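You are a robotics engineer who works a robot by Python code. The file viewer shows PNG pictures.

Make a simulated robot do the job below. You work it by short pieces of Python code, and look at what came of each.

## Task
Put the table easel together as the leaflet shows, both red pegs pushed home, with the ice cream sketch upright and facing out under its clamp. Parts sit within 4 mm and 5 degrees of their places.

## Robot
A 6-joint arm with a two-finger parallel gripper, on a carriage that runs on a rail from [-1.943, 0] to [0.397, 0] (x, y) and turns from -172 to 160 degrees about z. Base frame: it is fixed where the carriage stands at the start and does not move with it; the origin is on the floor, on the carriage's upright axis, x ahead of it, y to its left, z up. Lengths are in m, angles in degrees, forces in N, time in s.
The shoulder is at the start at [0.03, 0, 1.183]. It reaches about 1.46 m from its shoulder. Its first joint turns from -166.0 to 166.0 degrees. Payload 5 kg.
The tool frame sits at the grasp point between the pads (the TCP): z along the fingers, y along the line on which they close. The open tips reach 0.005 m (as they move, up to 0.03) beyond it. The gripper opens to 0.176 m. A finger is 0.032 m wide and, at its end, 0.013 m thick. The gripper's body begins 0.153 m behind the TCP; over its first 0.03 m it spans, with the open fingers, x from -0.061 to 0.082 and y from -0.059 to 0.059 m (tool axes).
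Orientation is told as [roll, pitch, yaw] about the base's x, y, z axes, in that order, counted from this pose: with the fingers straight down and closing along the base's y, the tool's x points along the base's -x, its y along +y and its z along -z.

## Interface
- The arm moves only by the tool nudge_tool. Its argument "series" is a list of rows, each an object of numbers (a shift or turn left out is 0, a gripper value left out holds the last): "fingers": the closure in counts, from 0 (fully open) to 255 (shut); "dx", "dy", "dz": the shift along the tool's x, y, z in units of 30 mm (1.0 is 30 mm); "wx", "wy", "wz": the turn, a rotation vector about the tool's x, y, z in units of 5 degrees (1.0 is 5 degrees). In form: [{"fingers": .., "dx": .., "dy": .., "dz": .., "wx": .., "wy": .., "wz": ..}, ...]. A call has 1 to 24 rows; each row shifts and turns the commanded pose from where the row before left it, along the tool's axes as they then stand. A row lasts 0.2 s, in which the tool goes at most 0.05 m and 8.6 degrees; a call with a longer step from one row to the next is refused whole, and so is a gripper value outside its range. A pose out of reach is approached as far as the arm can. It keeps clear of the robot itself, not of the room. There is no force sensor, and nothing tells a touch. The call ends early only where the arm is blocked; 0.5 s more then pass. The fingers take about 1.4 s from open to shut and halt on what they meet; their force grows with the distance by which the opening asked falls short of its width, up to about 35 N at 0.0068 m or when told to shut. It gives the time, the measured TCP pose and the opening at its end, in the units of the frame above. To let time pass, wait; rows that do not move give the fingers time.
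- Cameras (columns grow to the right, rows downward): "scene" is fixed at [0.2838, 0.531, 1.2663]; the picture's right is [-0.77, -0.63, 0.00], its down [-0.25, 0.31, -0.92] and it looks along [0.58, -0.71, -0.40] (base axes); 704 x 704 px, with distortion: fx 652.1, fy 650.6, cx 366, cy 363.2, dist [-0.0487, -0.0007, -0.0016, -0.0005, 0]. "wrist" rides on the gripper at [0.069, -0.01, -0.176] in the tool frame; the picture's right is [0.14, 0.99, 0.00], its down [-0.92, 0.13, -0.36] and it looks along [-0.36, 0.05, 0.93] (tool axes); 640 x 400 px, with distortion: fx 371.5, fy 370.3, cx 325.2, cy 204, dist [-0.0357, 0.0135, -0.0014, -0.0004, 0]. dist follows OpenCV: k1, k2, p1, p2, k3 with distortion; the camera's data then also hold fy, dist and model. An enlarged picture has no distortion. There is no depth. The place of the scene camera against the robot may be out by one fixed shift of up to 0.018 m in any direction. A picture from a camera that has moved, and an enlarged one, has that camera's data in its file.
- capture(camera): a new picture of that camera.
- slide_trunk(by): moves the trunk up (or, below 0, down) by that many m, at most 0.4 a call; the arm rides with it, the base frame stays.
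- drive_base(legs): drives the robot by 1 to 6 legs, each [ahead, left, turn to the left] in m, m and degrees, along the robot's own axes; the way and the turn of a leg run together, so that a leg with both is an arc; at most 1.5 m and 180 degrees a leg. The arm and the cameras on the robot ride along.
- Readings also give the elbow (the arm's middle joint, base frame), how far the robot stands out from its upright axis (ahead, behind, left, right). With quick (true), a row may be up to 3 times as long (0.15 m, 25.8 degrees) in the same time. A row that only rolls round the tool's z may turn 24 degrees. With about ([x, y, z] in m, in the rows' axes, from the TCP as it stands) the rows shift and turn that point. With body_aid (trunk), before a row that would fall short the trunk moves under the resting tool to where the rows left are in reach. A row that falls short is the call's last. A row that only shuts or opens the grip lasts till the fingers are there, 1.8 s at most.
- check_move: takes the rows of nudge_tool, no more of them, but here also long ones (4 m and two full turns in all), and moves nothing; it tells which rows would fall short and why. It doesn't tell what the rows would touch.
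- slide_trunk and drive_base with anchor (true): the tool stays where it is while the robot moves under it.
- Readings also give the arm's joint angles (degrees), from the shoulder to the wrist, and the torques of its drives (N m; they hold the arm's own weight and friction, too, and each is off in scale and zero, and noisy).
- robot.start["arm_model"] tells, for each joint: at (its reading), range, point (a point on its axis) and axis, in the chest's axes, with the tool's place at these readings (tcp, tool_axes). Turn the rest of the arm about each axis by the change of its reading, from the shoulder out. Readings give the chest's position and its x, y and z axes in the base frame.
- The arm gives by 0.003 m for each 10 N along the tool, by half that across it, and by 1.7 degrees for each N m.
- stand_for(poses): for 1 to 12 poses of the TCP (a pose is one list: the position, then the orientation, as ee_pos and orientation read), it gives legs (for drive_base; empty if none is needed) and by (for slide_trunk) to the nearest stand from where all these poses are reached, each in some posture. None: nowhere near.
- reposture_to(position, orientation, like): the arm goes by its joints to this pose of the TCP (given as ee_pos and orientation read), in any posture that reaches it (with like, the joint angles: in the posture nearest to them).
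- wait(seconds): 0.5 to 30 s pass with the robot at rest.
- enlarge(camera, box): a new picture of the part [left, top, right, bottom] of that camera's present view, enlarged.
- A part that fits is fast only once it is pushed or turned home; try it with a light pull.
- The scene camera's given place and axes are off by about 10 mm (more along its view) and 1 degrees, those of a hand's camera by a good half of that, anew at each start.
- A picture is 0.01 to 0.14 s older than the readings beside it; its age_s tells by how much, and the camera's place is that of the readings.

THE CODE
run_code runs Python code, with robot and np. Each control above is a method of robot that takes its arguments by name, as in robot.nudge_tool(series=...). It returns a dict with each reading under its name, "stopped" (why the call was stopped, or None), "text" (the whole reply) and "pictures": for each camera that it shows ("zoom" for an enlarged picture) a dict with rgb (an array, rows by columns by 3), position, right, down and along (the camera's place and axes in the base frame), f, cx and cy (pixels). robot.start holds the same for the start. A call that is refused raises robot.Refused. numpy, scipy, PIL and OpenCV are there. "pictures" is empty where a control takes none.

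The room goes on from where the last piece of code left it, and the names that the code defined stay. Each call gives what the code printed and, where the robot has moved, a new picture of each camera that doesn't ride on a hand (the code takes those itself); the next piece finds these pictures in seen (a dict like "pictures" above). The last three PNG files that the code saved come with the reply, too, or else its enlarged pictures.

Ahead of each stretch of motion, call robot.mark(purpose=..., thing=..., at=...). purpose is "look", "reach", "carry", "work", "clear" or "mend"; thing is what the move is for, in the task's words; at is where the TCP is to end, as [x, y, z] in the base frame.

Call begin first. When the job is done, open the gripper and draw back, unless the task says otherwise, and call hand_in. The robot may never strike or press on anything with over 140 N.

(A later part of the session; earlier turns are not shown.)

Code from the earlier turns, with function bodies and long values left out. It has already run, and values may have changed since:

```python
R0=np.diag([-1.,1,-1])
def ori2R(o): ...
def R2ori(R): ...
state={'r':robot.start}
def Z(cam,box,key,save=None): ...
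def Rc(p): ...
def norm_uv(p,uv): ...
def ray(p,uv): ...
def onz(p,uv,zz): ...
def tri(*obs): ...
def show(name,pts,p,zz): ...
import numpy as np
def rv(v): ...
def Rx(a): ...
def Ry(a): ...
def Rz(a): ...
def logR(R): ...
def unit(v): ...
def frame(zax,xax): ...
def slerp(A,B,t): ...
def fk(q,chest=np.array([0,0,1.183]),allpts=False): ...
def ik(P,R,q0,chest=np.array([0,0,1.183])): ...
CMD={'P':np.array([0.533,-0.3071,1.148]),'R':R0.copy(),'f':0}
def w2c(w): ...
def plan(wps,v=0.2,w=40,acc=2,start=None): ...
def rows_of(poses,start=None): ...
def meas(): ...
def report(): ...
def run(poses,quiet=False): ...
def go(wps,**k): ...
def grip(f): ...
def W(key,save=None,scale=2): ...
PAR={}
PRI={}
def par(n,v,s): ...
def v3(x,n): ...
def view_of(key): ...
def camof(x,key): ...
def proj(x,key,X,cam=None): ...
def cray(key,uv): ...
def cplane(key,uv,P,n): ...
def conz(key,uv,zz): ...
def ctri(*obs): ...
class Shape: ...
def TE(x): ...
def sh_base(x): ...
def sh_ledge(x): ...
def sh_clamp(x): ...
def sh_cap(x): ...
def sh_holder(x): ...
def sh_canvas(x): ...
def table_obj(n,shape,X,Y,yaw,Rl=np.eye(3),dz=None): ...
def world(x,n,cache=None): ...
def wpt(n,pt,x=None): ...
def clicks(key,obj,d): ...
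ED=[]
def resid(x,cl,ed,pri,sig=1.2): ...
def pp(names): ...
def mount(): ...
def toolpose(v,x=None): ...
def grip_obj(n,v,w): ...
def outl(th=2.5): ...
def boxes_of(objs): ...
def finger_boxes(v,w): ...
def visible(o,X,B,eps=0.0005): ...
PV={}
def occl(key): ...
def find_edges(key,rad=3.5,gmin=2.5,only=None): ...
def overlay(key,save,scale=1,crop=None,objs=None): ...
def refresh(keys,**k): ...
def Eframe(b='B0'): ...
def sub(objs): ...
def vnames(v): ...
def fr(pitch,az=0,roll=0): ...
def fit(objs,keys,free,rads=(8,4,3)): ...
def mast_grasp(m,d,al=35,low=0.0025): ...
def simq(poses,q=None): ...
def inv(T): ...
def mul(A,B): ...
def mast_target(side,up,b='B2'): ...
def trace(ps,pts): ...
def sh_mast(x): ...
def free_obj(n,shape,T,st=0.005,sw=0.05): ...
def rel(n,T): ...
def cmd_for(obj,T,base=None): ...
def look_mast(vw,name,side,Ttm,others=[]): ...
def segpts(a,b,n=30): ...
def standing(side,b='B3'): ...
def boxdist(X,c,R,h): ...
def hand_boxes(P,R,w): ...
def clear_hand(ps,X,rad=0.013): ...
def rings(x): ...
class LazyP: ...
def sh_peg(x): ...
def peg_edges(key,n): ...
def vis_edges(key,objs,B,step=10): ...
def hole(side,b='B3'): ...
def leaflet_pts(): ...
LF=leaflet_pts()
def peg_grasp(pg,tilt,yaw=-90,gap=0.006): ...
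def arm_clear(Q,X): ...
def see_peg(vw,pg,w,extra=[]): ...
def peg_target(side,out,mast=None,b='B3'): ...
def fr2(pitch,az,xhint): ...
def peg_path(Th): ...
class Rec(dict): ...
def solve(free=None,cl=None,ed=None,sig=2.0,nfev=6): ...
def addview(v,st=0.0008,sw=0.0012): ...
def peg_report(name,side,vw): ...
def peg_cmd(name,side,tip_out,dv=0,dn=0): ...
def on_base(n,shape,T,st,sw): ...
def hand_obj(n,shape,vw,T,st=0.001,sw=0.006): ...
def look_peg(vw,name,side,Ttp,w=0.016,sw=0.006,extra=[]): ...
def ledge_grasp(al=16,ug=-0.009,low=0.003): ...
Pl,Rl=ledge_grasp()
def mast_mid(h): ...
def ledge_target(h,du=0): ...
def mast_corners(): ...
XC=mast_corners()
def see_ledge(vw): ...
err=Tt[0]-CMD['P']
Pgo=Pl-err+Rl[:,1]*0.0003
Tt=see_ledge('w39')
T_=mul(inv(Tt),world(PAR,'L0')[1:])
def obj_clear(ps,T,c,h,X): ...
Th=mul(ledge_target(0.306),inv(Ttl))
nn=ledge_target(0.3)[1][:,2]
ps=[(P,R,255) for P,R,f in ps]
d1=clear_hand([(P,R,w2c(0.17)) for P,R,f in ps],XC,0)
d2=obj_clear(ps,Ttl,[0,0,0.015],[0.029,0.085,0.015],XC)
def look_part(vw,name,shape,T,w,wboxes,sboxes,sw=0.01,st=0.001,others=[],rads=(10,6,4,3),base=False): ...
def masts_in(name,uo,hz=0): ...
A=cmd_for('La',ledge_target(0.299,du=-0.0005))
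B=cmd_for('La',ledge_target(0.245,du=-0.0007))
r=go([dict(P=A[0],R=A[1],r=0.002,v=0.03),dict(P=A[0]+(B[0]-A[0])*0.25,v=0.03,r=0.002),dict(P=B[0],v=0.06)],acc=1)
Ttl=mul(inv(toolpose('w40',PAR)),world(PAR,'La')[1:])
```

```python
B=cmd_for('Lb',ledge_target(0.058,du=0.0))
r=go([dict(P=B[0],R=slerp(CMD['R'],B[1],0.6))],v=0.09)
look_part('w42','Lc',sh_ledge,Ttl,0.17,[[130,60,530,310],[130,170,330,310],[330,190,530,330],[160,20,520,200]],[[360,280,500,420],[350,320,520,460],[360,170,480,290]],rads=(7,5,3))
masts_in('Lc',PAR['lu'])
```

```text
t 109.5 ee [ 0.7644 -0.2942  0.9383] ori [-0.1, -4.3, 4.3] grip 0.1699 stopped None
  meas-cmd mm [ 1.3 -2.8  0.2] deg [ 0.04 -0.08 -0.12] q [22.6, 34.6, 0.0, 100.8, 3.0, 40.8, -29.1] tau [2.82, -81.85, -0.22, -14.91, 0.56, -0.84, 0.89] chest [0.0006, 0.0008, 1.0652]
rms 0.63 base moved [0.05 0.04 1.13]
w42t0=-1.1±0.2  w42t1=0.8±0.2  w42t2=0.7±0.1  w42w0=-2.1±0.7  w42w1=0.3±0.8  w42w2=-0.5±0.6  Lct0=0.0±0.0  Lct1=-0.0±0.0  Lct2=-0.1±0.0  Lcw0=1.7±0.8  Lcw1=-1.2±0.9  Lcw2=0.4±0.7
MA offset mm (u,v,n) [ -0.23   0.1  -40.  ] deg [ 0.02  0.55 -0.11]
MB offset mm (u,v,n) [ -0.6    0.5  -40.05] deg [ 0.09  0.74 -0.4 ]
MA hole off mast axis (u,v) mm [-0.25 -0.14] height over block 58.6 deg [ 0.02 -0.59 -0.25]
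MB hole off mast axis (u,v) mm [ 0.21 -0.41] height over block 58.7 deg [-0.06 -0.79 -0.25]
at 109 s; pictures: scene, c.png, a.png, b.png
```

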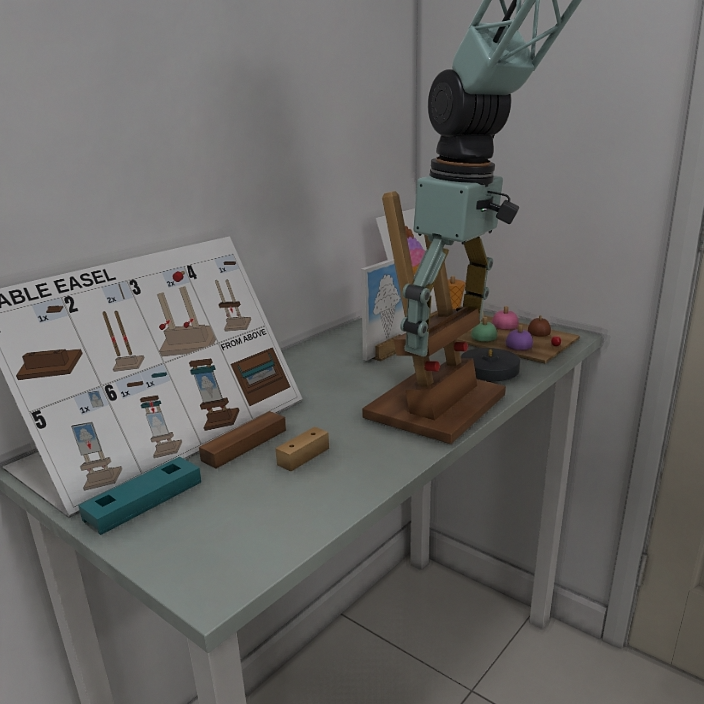

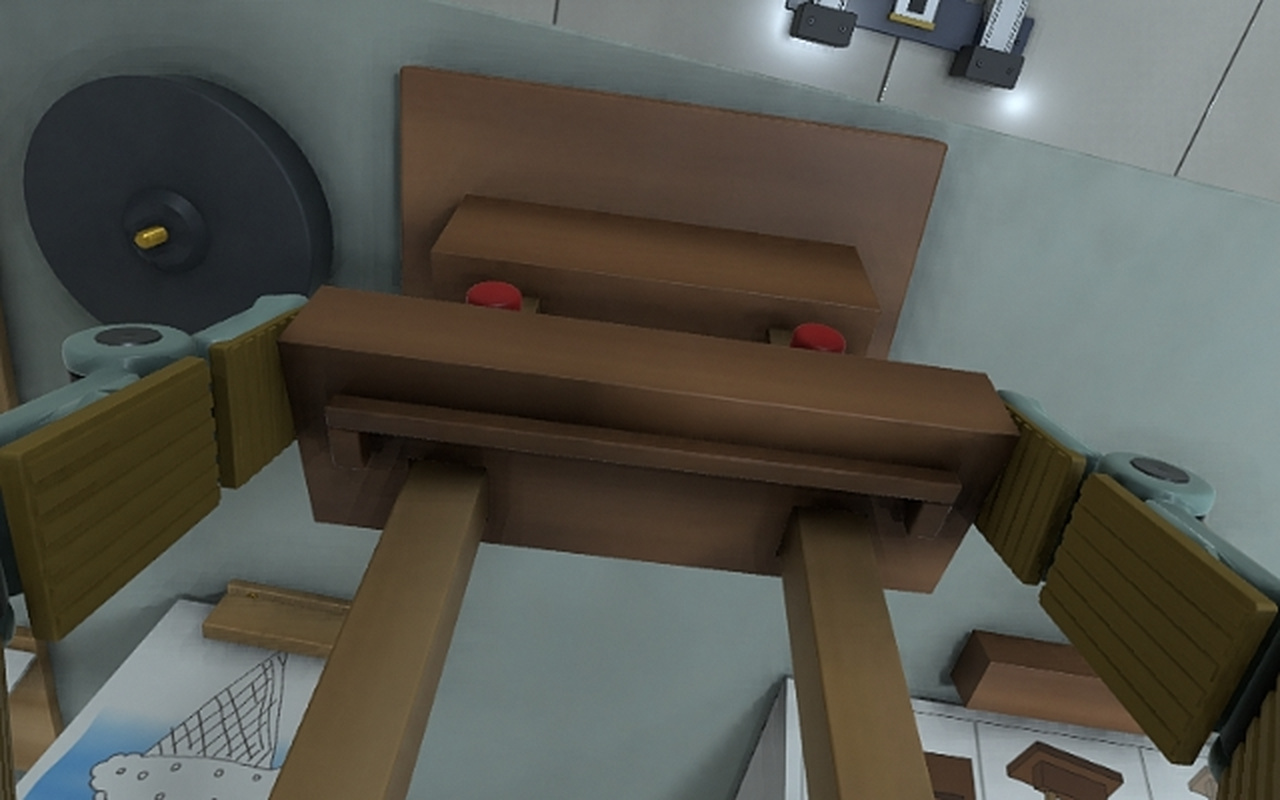

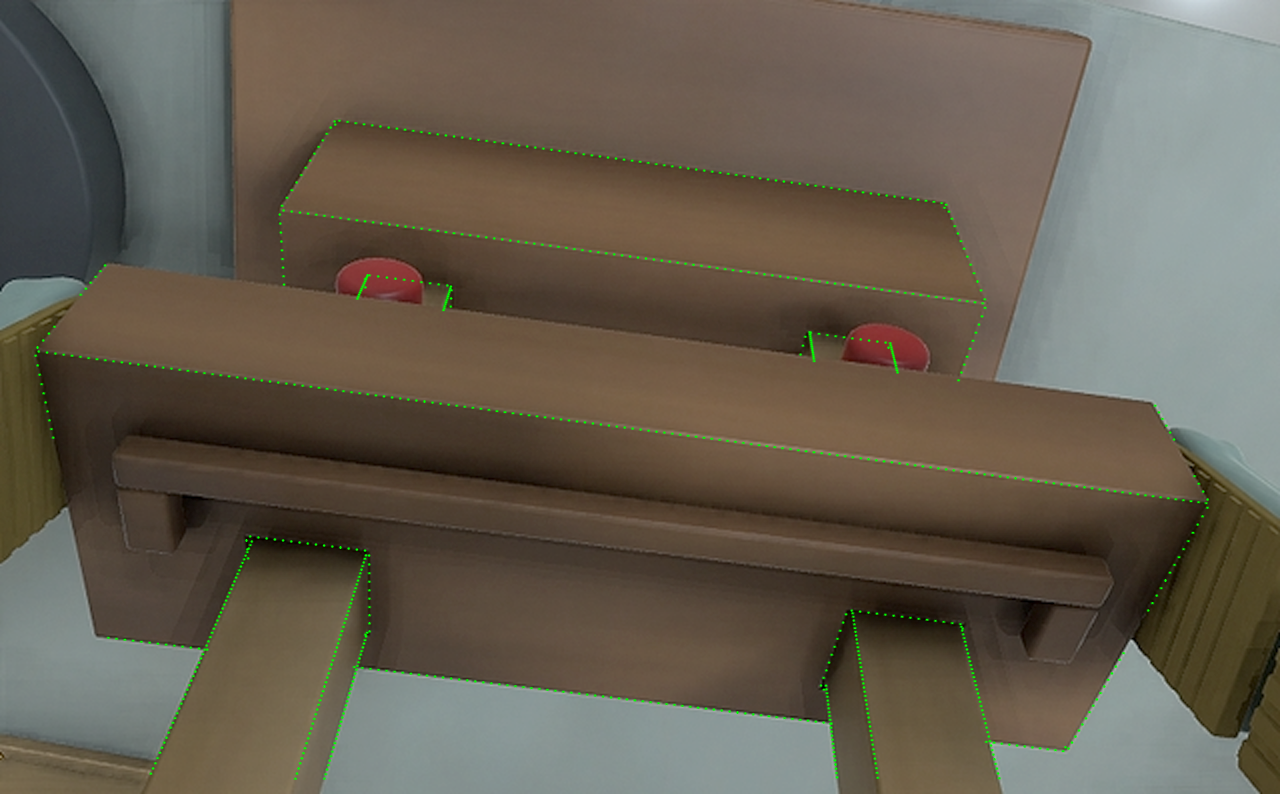

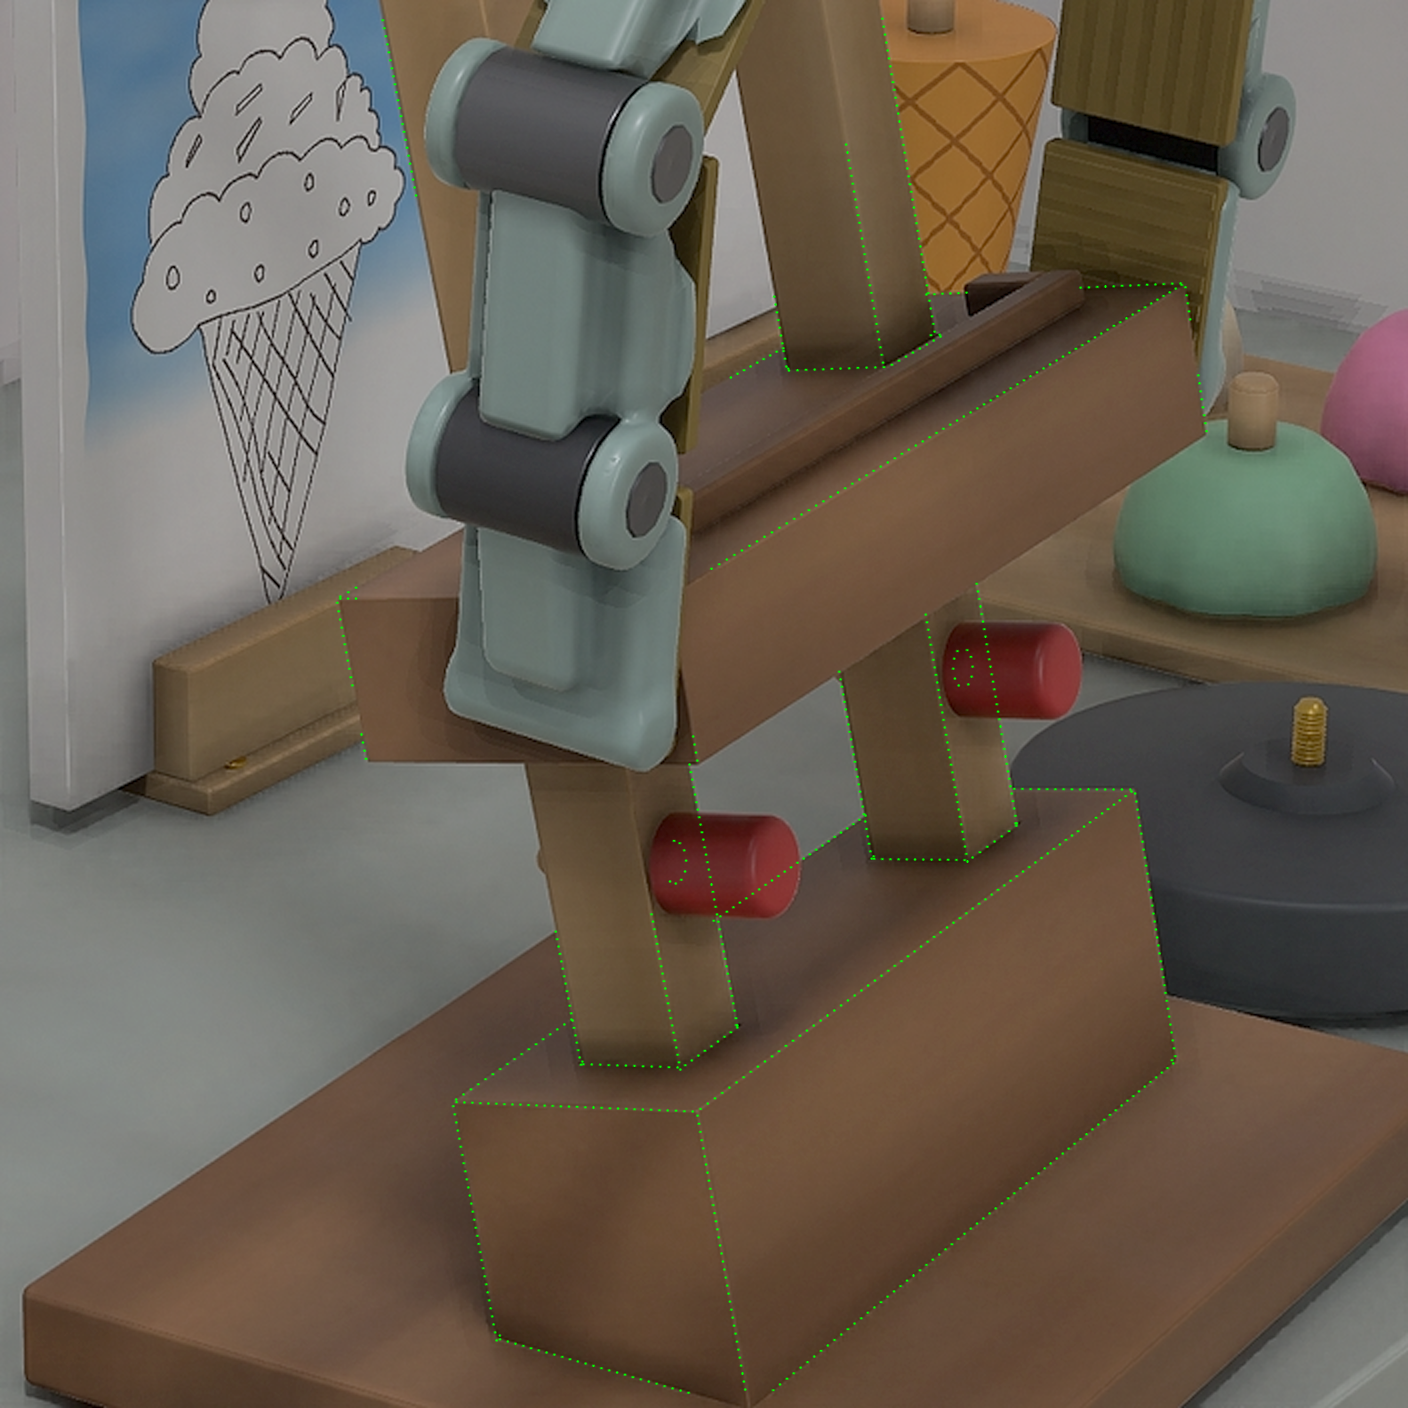

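```python
B=cmd_for('Lc',ledge_target(0.0368,du=0.0))
r=go([dict(P=B[0],R=slerp(CMD['R'],B[1],0.5))],v=0.03,acc=1)
look_part('w43','Ld',sh_ledge,Ttl,0.17,[[130,60,530,310],[130,170,330,310],[330,190,530,330],[160,20,520,200]],[[360,280,500,420],[350,320,520,460],[360,170,480,290]],rads=(6,4,3))
masts_in('Ld',PAR['lu'])
P,R=world(PAR,'Ld')[1:];h=(P+R[:,0]*PAR['lu']-Eframe('B3')[0])@Eframe('B3')[1][:,2];print(h)
if h<0.039:
    robot.mark(purpose='clear',thing='ledge',at=(CMD['P']-CMD['R'][:,2]*0.05).tolist())
    r=grip(0)
    look_part('w44','Le',sh_ledge,Ttl,0.175,[[130,60,530,310],[130,170,330,310],[330,190,530,330],[160,20,520,200]],[[360,280,500,420],[350,320,520,460],[360,170,480,290]],rads=(8,5,3),sw=0.03)
    masts_in('Le',PAR['lu'])
    print(mul(inv(toolpose('w44',PAR)),world(PAR,'Le')[1:])[0])
```

```text
t 110.7 ee [ 0.7594 -0.2933  0.9171] ori [-0.2, -4.0, 4.3] grip 0.1699 stopped None
  meas-cmd mm [ 0.8 -1.8  0.1] deg [-0.1  -0.13 -0.25] q [22.5, 35.5, 0.0, 102.0, 2.6, 38.8, -28.7] tau [3.31, -78.14, 0.56, -13.61, 0.61, -0.43, 0.85] chest [0.0005, 0.0008, 1.0653]
rms 0.59 base moved [ 0.02 -0.13 -0.48]
w43t0=0.9±0.2  w43t1=-1.1±0.2  w43t2=0.4±0.1  w43w0=-2.5±0.7  w43w1=-0.0±0.9  w43w2=1.4±0.6  Ldt0=0.0±0.0  Ldt1=0.0±0.0  Ldt2=-0.1±0.0  Ldw0=1.1±0.8  Ldw1=-0.9±0.9  Ldw2=-0.4±0.8
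MA offset mm (u,v,n) [ -0.2   -0.11 -40.  ] deg [-0.45  0.65 -0.71]
MB offset mm (u,v,n) [ -0.47  -0.05 -40.02] deg [-0.68  0.54  0.04]
MA hole off mast axis (u,v) mm [-0.38  0.54] height over block 37.7 deg [ 0.33 -0.34 -0.26]
MB hole off mast axis (u,v) mm [0.49 0.15] height over block 37.5 deg [ 0.57 -0.23 -0.26]
0.0375510547899577
t 111.4 ee [ 0.759 -0.292  0.916] ori [-0.1, -3.9, 4.3] grip 0.1759 stopped None
  meas-cmd mm [ 0.4 -0.5 -1. ] deg [-0.   -0.02 -0.25] q [22.6, 35.6, 0.0, 102.0, 2.7, 38.8, -28.9] tau [2.67, -79.81, -0.4, -15.01, 0.4, -0.77, 0.92] chest [0.0006, 0.0008, 1.0652]
rms 0.53 base moved [-0.01 -0.01 -0.22]
w44t0=-0.7±0.2  w44t1=-0.8±0.2  w44t2=0.6±0.1  w44w0=-2.0±0.7  w44w1=0.9±0.9  w44w2=0.8±0.5  Let0=0.6±0.0  Let1=-1.3±0.0  Let2=1.0±0.0  Lew0=2.6±0.8  Lew1=7.7±0.9  Lew2=4.5±0.7
MA offset mm (u,v,n) [ -0.08  -0.04 -40.  ] deg [-0.3   0.45 -0.42]
MB offset mm (u,v,n) [ -0.43  -0.03 -40.02] deg [-0.42  0.52  0.04]
MA hole off mast axis (u,v) mm [ 0.57 -0.51] height over block 37.5 deg [0.31 0.37 0.  ]
MB hole off mast axis (u,v) mm [ 0.83 -0.69] height over block 37.5 deg [0.43 0.3  0.  ]
[-0.0085 -0.0013  0.0167]
at 111 s; pictures: scene, c.png, a.png, b.png
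```

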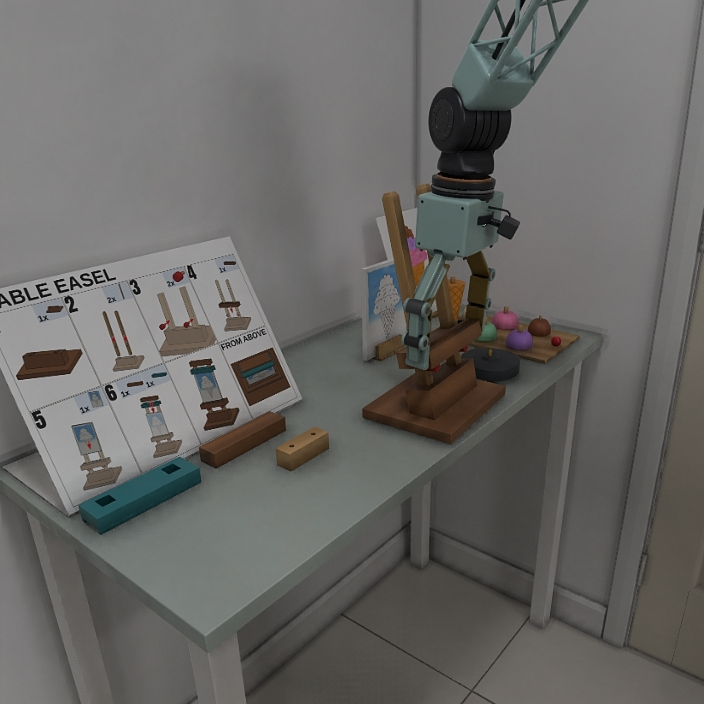

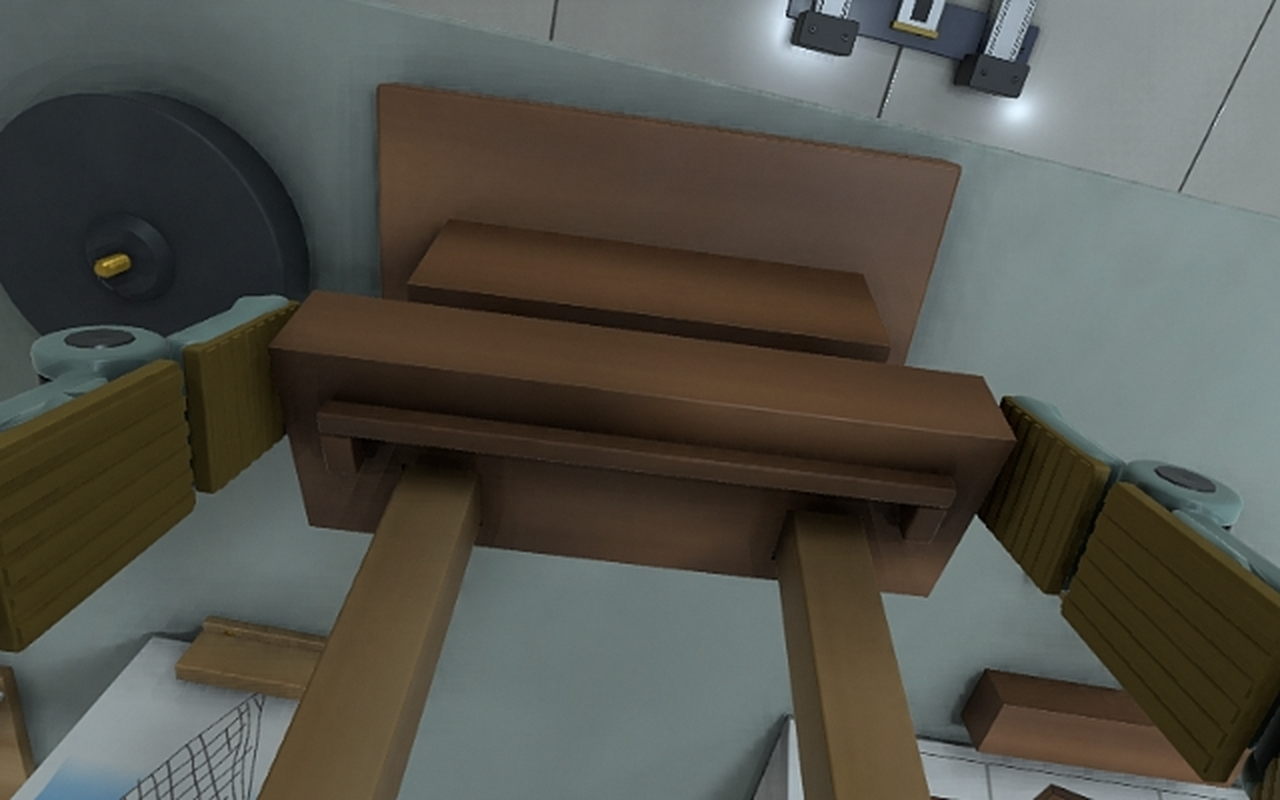

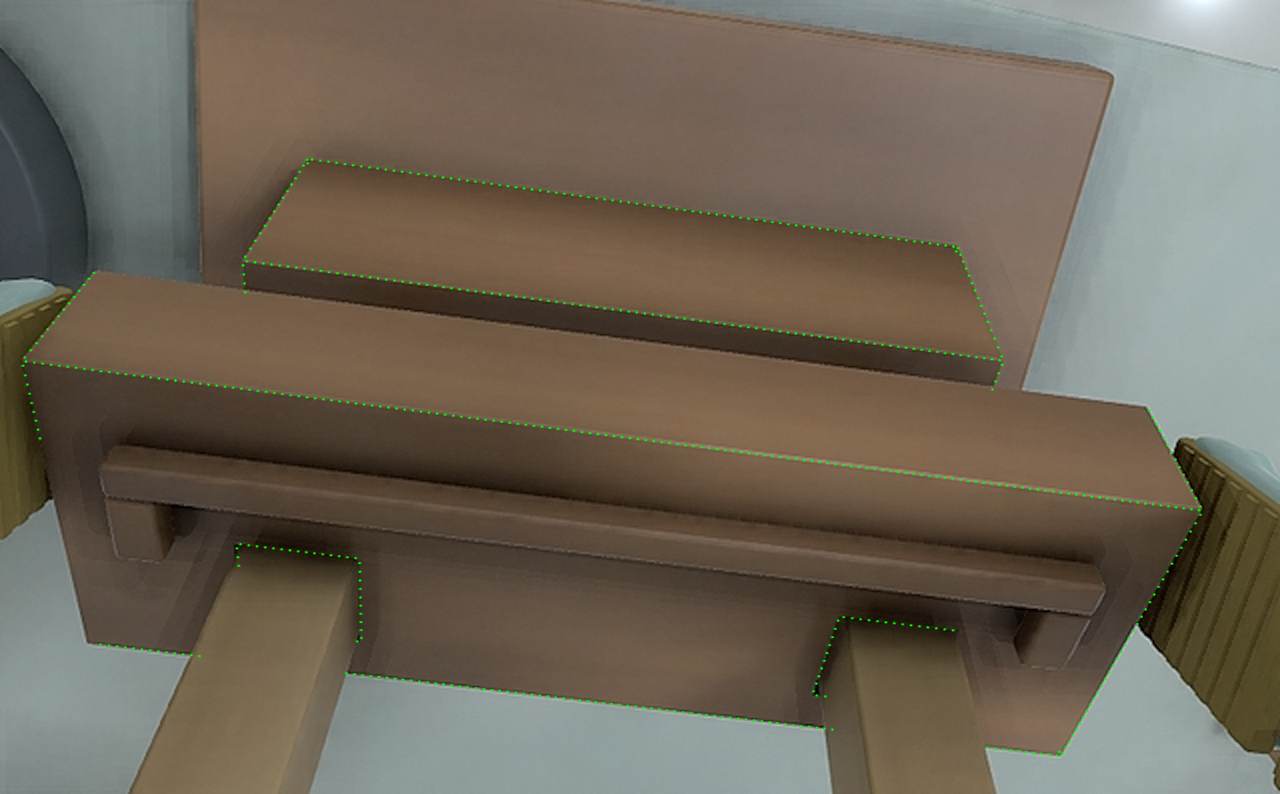

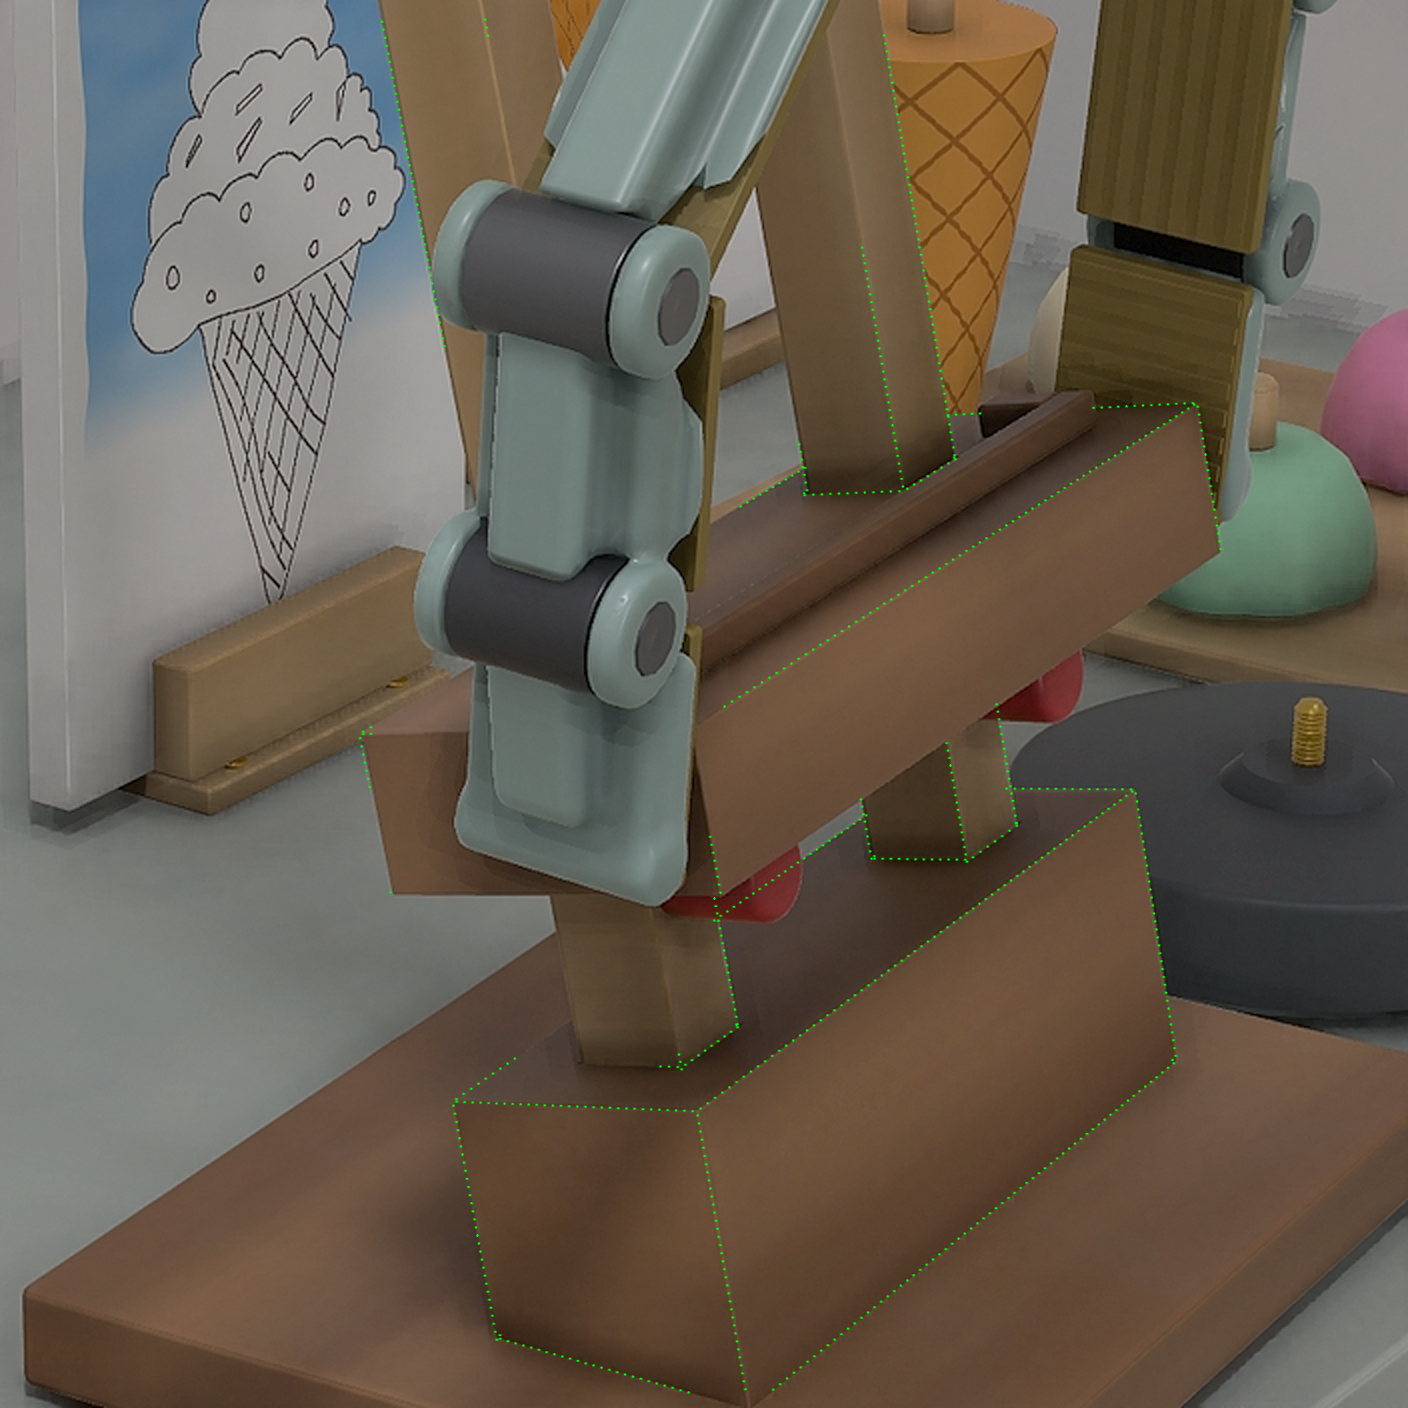

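```python
def fix_on_base(n,shape,src,st=0.001,sw=0.02):
    T=mul(inv(Eframe('B3')),world(PAR,src)[1:]);on_base(n,shape,T,st,sw)
fix_on_base('LL',sh_ledge,'Le')
z0=state['r']['chest position'][2]
robot.mark(purpose='clear',thing='ledge',at=(CMD['P']+[0,0,0.14]).tolist())
r=robot.slide_trunk(by=0.14);state['r']=r;CMD['P']=CMD['P']+[0,0,r['chest position'][2]-z0];report()
W('w45','c.png');addview('w45')
Z('wrist',[190,40,490,228],'w45_0','a.png');Z('wrist',[190,120,330,208],'w45_1');Z('wrist',[340,140,480,228],'w45_2');Z('scene',[370,295,500,425],'s45_0','b.png');Z('scene',[340,245,460,375],'s45_v')
ks=['w45_0','w45_1','w45_2','s45_0']
for k in ks: PV[k]=(['B3','MA','MB','LL'],[],('w45',0.176))
fit(['B3','MA','MB','LL'],ks,vnames('w45')+vnames('LL')+vnames('MA')+vnames('MB')+['B3x','B3y','B3a']);masts_in('LL',PAR['lu'])
XC=mast_corners()
def canvas_grasp(depth=0.026):
    s,P,R=world(PAR,'V0');Rg=R@Rz(-90)@R0
    return P+R@np.array([0,0,PAR['vh']-depth+0.030]),Rg
Pv,Rv=canvas_grasp();print(Pv)
ps=plan([dict(P=[0.735,-0.39,1.075],R=Rz(-45)@R0,r=0.04,f=w2c(0.09)),dict(P=[0.83,-0.46,1.08],R=Rv,r=0.05,f=w2c(0.036)),dict(P=Pv+[-0.015,0,0.08],r=0.03),dict(P=Pv+[0,0,0.045],v=0.1)],v=0.2,w=40)
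Q=simq(ps);d=clear_hand(ps,XC,0);print(np.round(d,3));arm_clear(Q,XC[::5]);Q2=simq([(Pv,Rv,0),(Pv+[0,0,0.07],Rv,0)],Q[-1]);arm_clear(Q2,XC[::5])
```

```text
t 113.7 ee [ 0.7581 -0.2933  1.0564] ori [-0.1, -3.9, 4.3] grip 0.1759 stopped None
  meas-cmd mm [-0.5 -1.8  3.7] deg [-0.   -0.02 -0.25] q [22.5, 35.5, 0.0, 102.0, 2.6, 39.0, -28.8] tau [2.43, -78.9, 0.28, -14.56, 0.87, -0.99, 0.7] chest [-0.0011, 0.0002, 1.2009]
rms 0.57
w45t0=0.5±0.3  w45t1=-0.0±0.4  w45t2=0.2±0.1  w45w0=-1.0±0.8  w45w1=0.5±0.9  w45w2=1.0±0.6  LLt0=0.3±0.1  LLt1=-0.2±0.1  LLt2=-0.1±0.1  LLw0=-1.4±0.6  LLw1=-6.6±1.3  LLw2=0.6±0.9  MAt0=-0.1±0.2  MAt1=0.3±0.2  MAt2=0.0±0.0  MAw0=3.1±1.6  MAw1=11.8±1.8  MAw2=-6.7±3.3  MBt0=-0.4±0.2  MBt1=0.0±0.2  MBt2=0.0±0.0  MBw0=-1.3±1.3  MBw1=14.7±1.3  MBw2=-7.5±3.4  B3x=777.3±0.0  B3y=-291.0±0.1  B3a=79.5±0.7
MA hole off mast axis (u,v) mm [ 0.63 -0.4 ] height over block 37.6 deg [-0.24 -0.23  0.03]
MB hole off mast axis (u,v) mm [ 0.63 -0.4 ] height over block 37.4 deg [ 0.01 -0.4   0.03]
[ 0.9917 -0.4336  0.9887]
19 rows; end q [24. 62.  0. 46.  0. 72. 66.] min [ 23.  36.   0.  46.  -0.  39. -27.] max [ 30.  62.   0. 102.   2.  72.  66.] max step [1. 4. 0. 8. 1. 4. 8.]
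hand clearance 0.008 at row 6
[0.035 0.023 0.016 0.012 0.029 0.013 0.008 0.009 0.014 0.034 0.057 0.079 0.09  0.087 0.085 0.096 0.107 0.106 0.105]
forearm clearance 0.182 at row 0
2 rows; end q [24. 61.  0. 45. -0. 74. 66.] min [24. 61.  0. 45. -0. 69. 66.] max [24. 63.  0. 48. -0. 74. 66.] max step [0. 2. 0. 3. 0. 6. 0.]
forearm clearance 0.154 at row 0
at 114 s; pictures: scene, c.png, a.png, b.png
```

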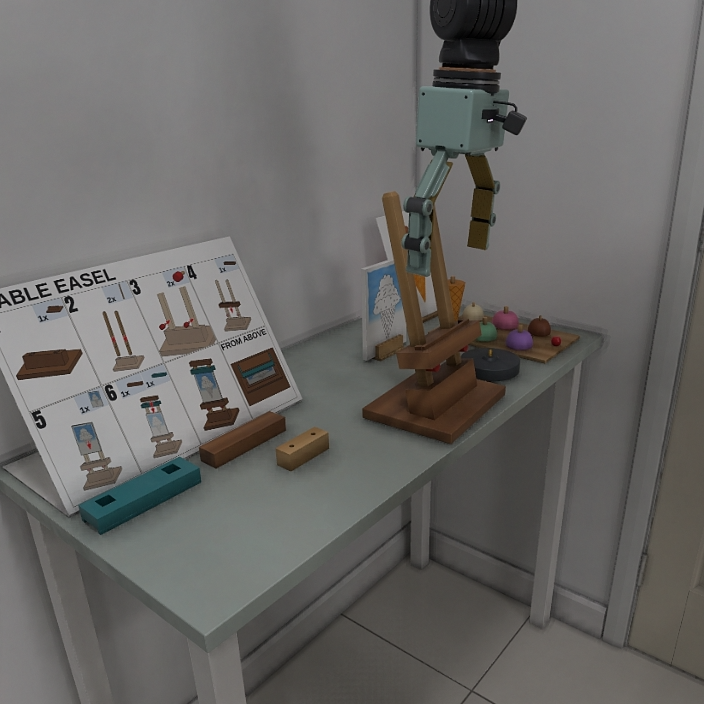

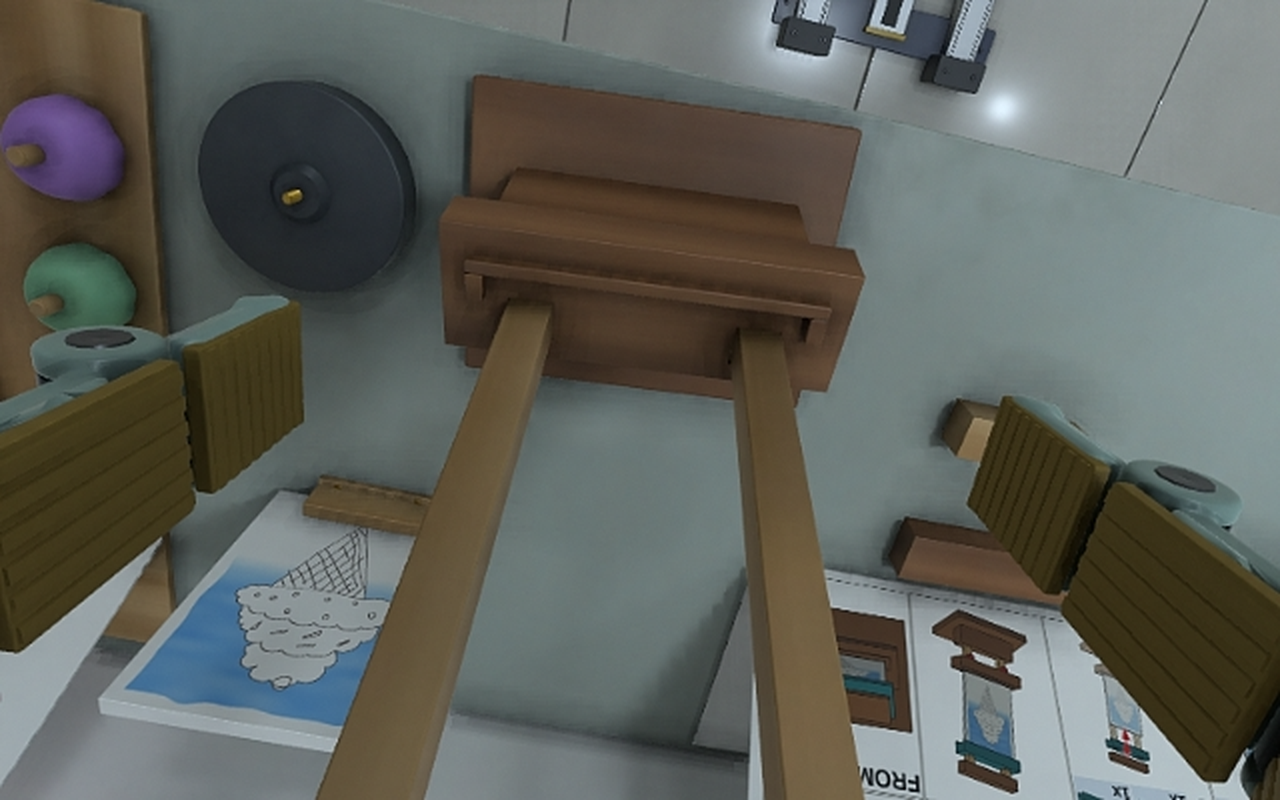

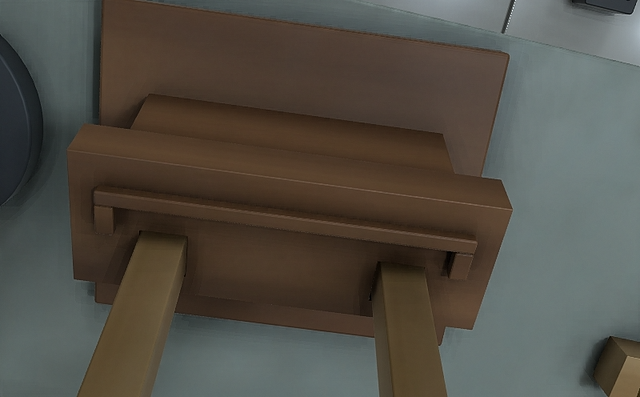

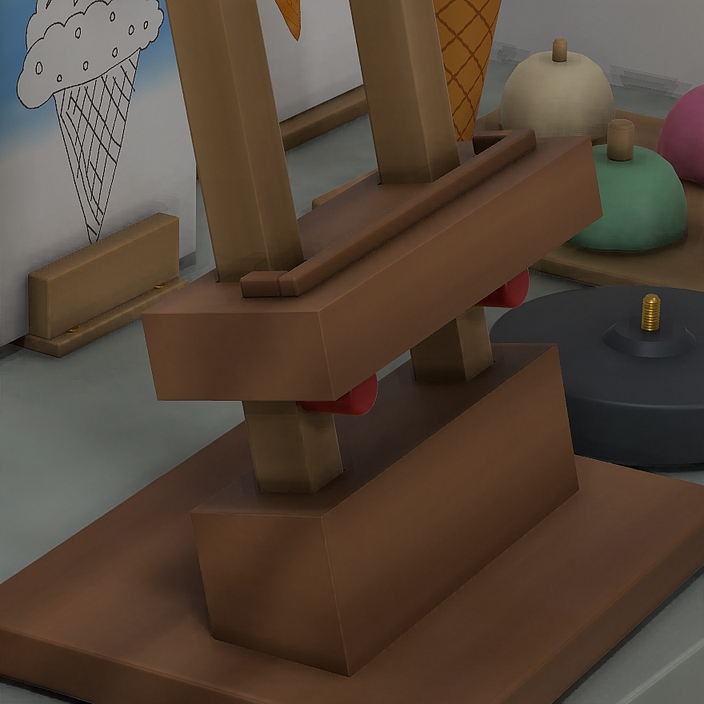

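```python
P,R=world(PAR,'L0')[1:]
def loc(key,uv,h,o='L0'):
    P,R=world(PAR,o)[1:];return np.round(1000*R.T@(cplane(key,((uv[0]+.5)/2-.5,(uv[1]+.5)/2-.5),P+R[:,2]*h,R[:,2])-P),1)
print('lip back top',loc('w38_a',(800,527),0.031),'lip front top',loc('w38_a',(800,476),0.031),'stop inner back top',loc('w38_a',(452,587),0.031),'stop inner at foot',loc('w38_a',(465,545),0.026),'stop outer',loc('w38_a',(378,575),0.031))
def lagged(ps,w0):
    out=[];w=w0
    for i,(P,R,f) in enumerate(ps):
        tgt=0.176*(1-ps[max(i-3,0)][2]/255) if i>=3 else w0;w+=np.clip(tgt-w,-0.025,0.025);out.append((P,R,w2c(w)))
    return out
ps=plan([dict(P=[0.70,-0.345,1.068],R=Rz(-12)@R0,r=0.04,f=w2c(0.036)),dict(P=[0.705,-0.465,1.078],R=Rz(-55)@R0,r=0.06),dict(P=[0.85,-0.475,1.08],R=Rv,r=0.06),dict(P=Pv+[-0.015,0,0.08],r=0.03),dict(P=Pv+[0,0,0.045],v=0.1)],v=0.2,w=42)
Q=simq(ps);d=clear_hand(lagged(ps,0.176),XC,0);print(np.round(d,3))
print('reference picture top corners',ctri(('s0',(376,217)),('w10',(178/2,627/2))),'cone top',ctri(('s0',(452,279)),('w10',(42/2,320/2))))
if min(d)>0.025:
    robot.mark(purpose='reach',thing='ice cream sketch',at=Pv.tolist())
    r=run(ps)
    W('w46','a.png');addview('w46');Z('scene',[330,200,470,375],'s46_0','b.png')
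```

```text
lip back top [-10.4 -32.7  31. ] lip front top [-16.2 -32.9  31. ] stop inner back top [  2.1 -67.1  31. ] stop inner at foot [  0.3 -67.1  26. ] stop outer [  1.8 -74.4  31. ]
19 rows; end q [24. 62.  0. 46. -0. 72. 66.] min [ 23.  34.   0.  46.  -0.  39. -27.] max [ 33.  62.   0. 103.   2.  72.  66.] max step [2. 3. 0. 7. 1. 3. 9.]
hand clearance 0.041 at row 0
[0.041 0.047 0.056 0.057 0.055 0.05  0.064 0.082 0.09  0.09  0.095 0.101 0.099 0.098 0.092 0.099 0.107 0.106 0.105]
reference picture top corners (array([ 1.1242, -0.5769,  1.034 ]), [1.4, 1.4]) cone top (array([ 0.9509, -0.6119,  0.9181]), [0.2, 0.2])
t 117.9 ee [ 0.9925 -0.4334  1.0381] ori [-0.3, 0.0, -90.0] grip 0.0357 stopped None
  meas-cmd mm [0.8 0.2 4.4] deg [0.  0.3 0.1] q [24.3, 61.9, 0.0, 45.4, -0.1, 72.8, 65.8] tau [2.82, -112.28, -0.33, -19.64, 0.58, -0.5, 0.75] chest [-0.001, 0.0001, 1.201]
at 118 s; pictures: scene, a.png, b.png
```

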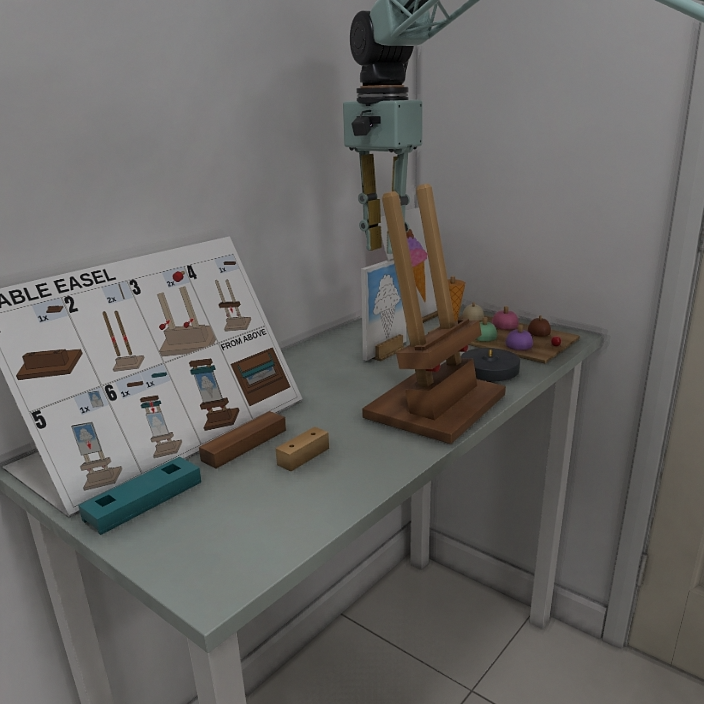

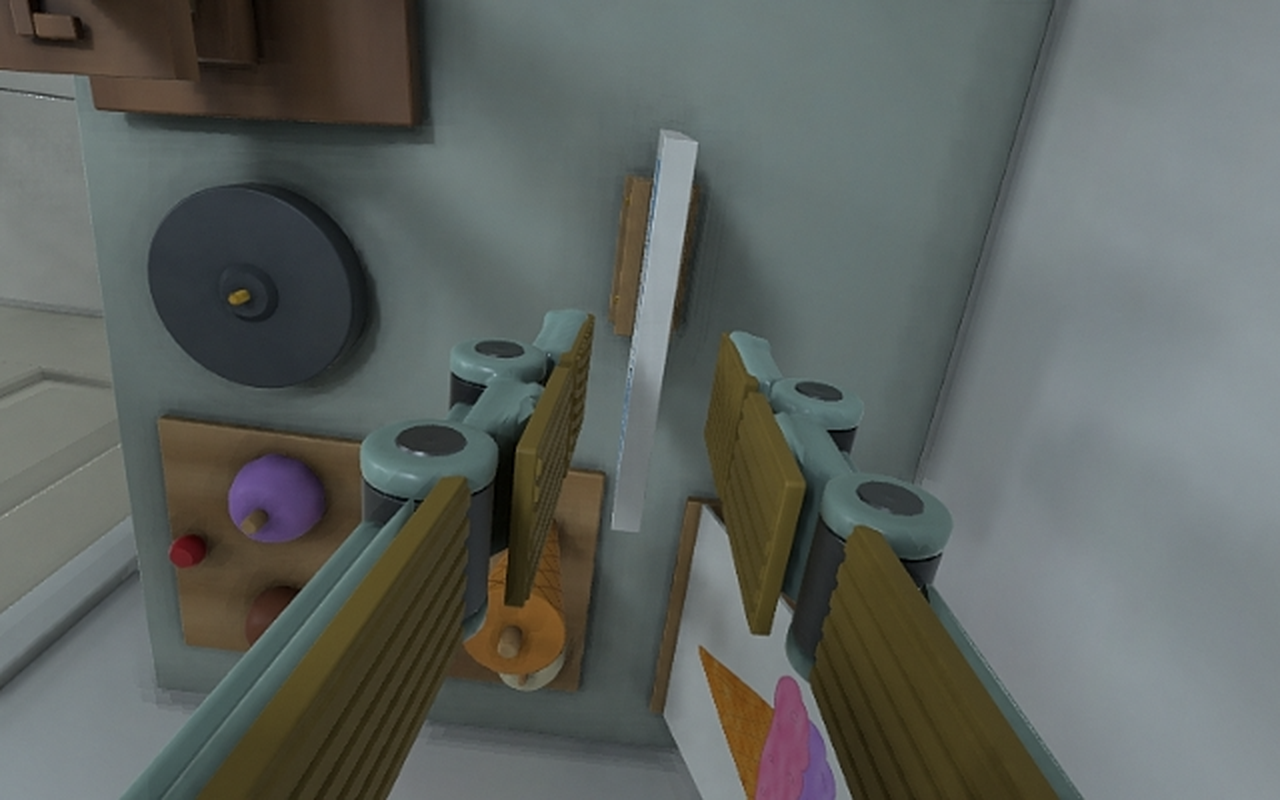

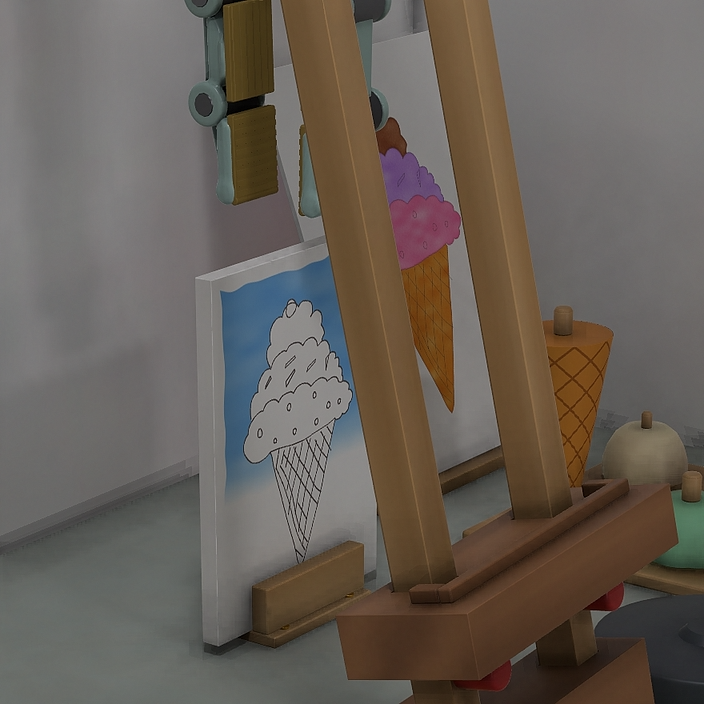

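```python
PAR['lipb']=-0.0104;PAR['lsy']=0.067;PAR['lsb']=0.001
Z('wrist',[250,50,430,162],'w46_0');Z('wrist',[230,160,410,272],'w46_1');Z('wrist',[0,0,240,150],'w46_2')
for k in ('w46_0','w46_1','s46_0'): PV[k]=(['V0'],['MA','MB','LL'],('w46',0.036))
PV['w46_2']=(['LL','B3'],['MA'],('w46',0.036))
ks=['w46_0','w46_1','s46_0','w46_2','w10_c','s10_c','w17_c','s_canvas']
fit(['V0','LL','B3'],ks,vnames('w46')+['V0x','V0y','V0a','va','vb','vh','vz'],rads=(8,5,3))
Tt=toolpose('w46',PAR);err=Tt[0]+Tt[1][:,2]*0.03-(CMD['P']+CMD['R'][:,2]*0.03);print(err)
Pv,Rv=canvas_grasp(0.027)
r=go([dict(P=Pv-err*[0.7,0.7,1],R=Rv,f=w2c(0.026))],v=0.08)
W('w47','a.png');addview('w47')
Z('wrist',[250,20,430,132],'w47_0');Z('wrist',[230,200,410,312],'w47_1');Z('wrist',[0,0,240,150],'w47_2')
for k in ('w47_0','w47_1'): PV[k]=(['V0'],[],('w47',0.026))
PV['w47_2']=(['LL','B3'],['MA'],('w47',0.026))
fit(['V0','LL','B3'],['w47_0','w47_1','w47_2'],vnames('w47'),rads=(10,5,3))
Tt=toolpose('w47',PAR);T_=mul(inv(Tt),world(PAR,'V0')[1:]);print(T_,T_[0]+T_[1][:,2]*0.165)
overlay('w47_0','b.png',2);overlay('s46_0','c.png',1)
```

```text
rms 0.55
w46t0=0.7±0.2  w46t1=-0.9±0.2  w46t2=0.3±0.2  w46w0=0.3±0.5  w46w1=0.4±0.5  w46w2=-1.6±0.3  V0x=991.8±0.1  V0y=-433.6±0.1  V0a=0.5±0.6  va=5.0±0.0  vb=64.9±0.0  vh=179.5±0.4  vz=6.5±0.4
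[0.0005 0.0003 0.0039]
t 119.9 ee [ 0.9934 -0.4349  0.9863] ori [-0.4, 0.1, -90.0] grip 0.0268 stopped None
  meas-cmd mm [ 1.9 -1.1  2.5] deg [ 0.1   0.4  -0.03] q [24.3, 63.9, 0.0, 47.1, -0.1, 69.3, 65.7] tau [2.61, -112.93, -0.14, -19.14, 0.71, -0.8, 1.02] chest [-0.0011, 0.0001, 1.201]
rms 0.81
w47t0=1.0±0.1  w47t1=-0.9±0.1  w47t2=-0.8±0.2  w47w0=0.6±0.5  w47w1=-0.7±0.5  w47w2=0.0±0.3
(array([0.0003, 0.0001, 0.1809]), array([[-0.0002,  1.    ,  0.0011],
       [ 1.    ,  0.0002, -0.0052],
       [-0.0052,  0.0011, -1.    ]])) [ 0.0005 -0.0007  0.0159]
at 120 s; pictures: scene, a.png, b.png, c.png
```

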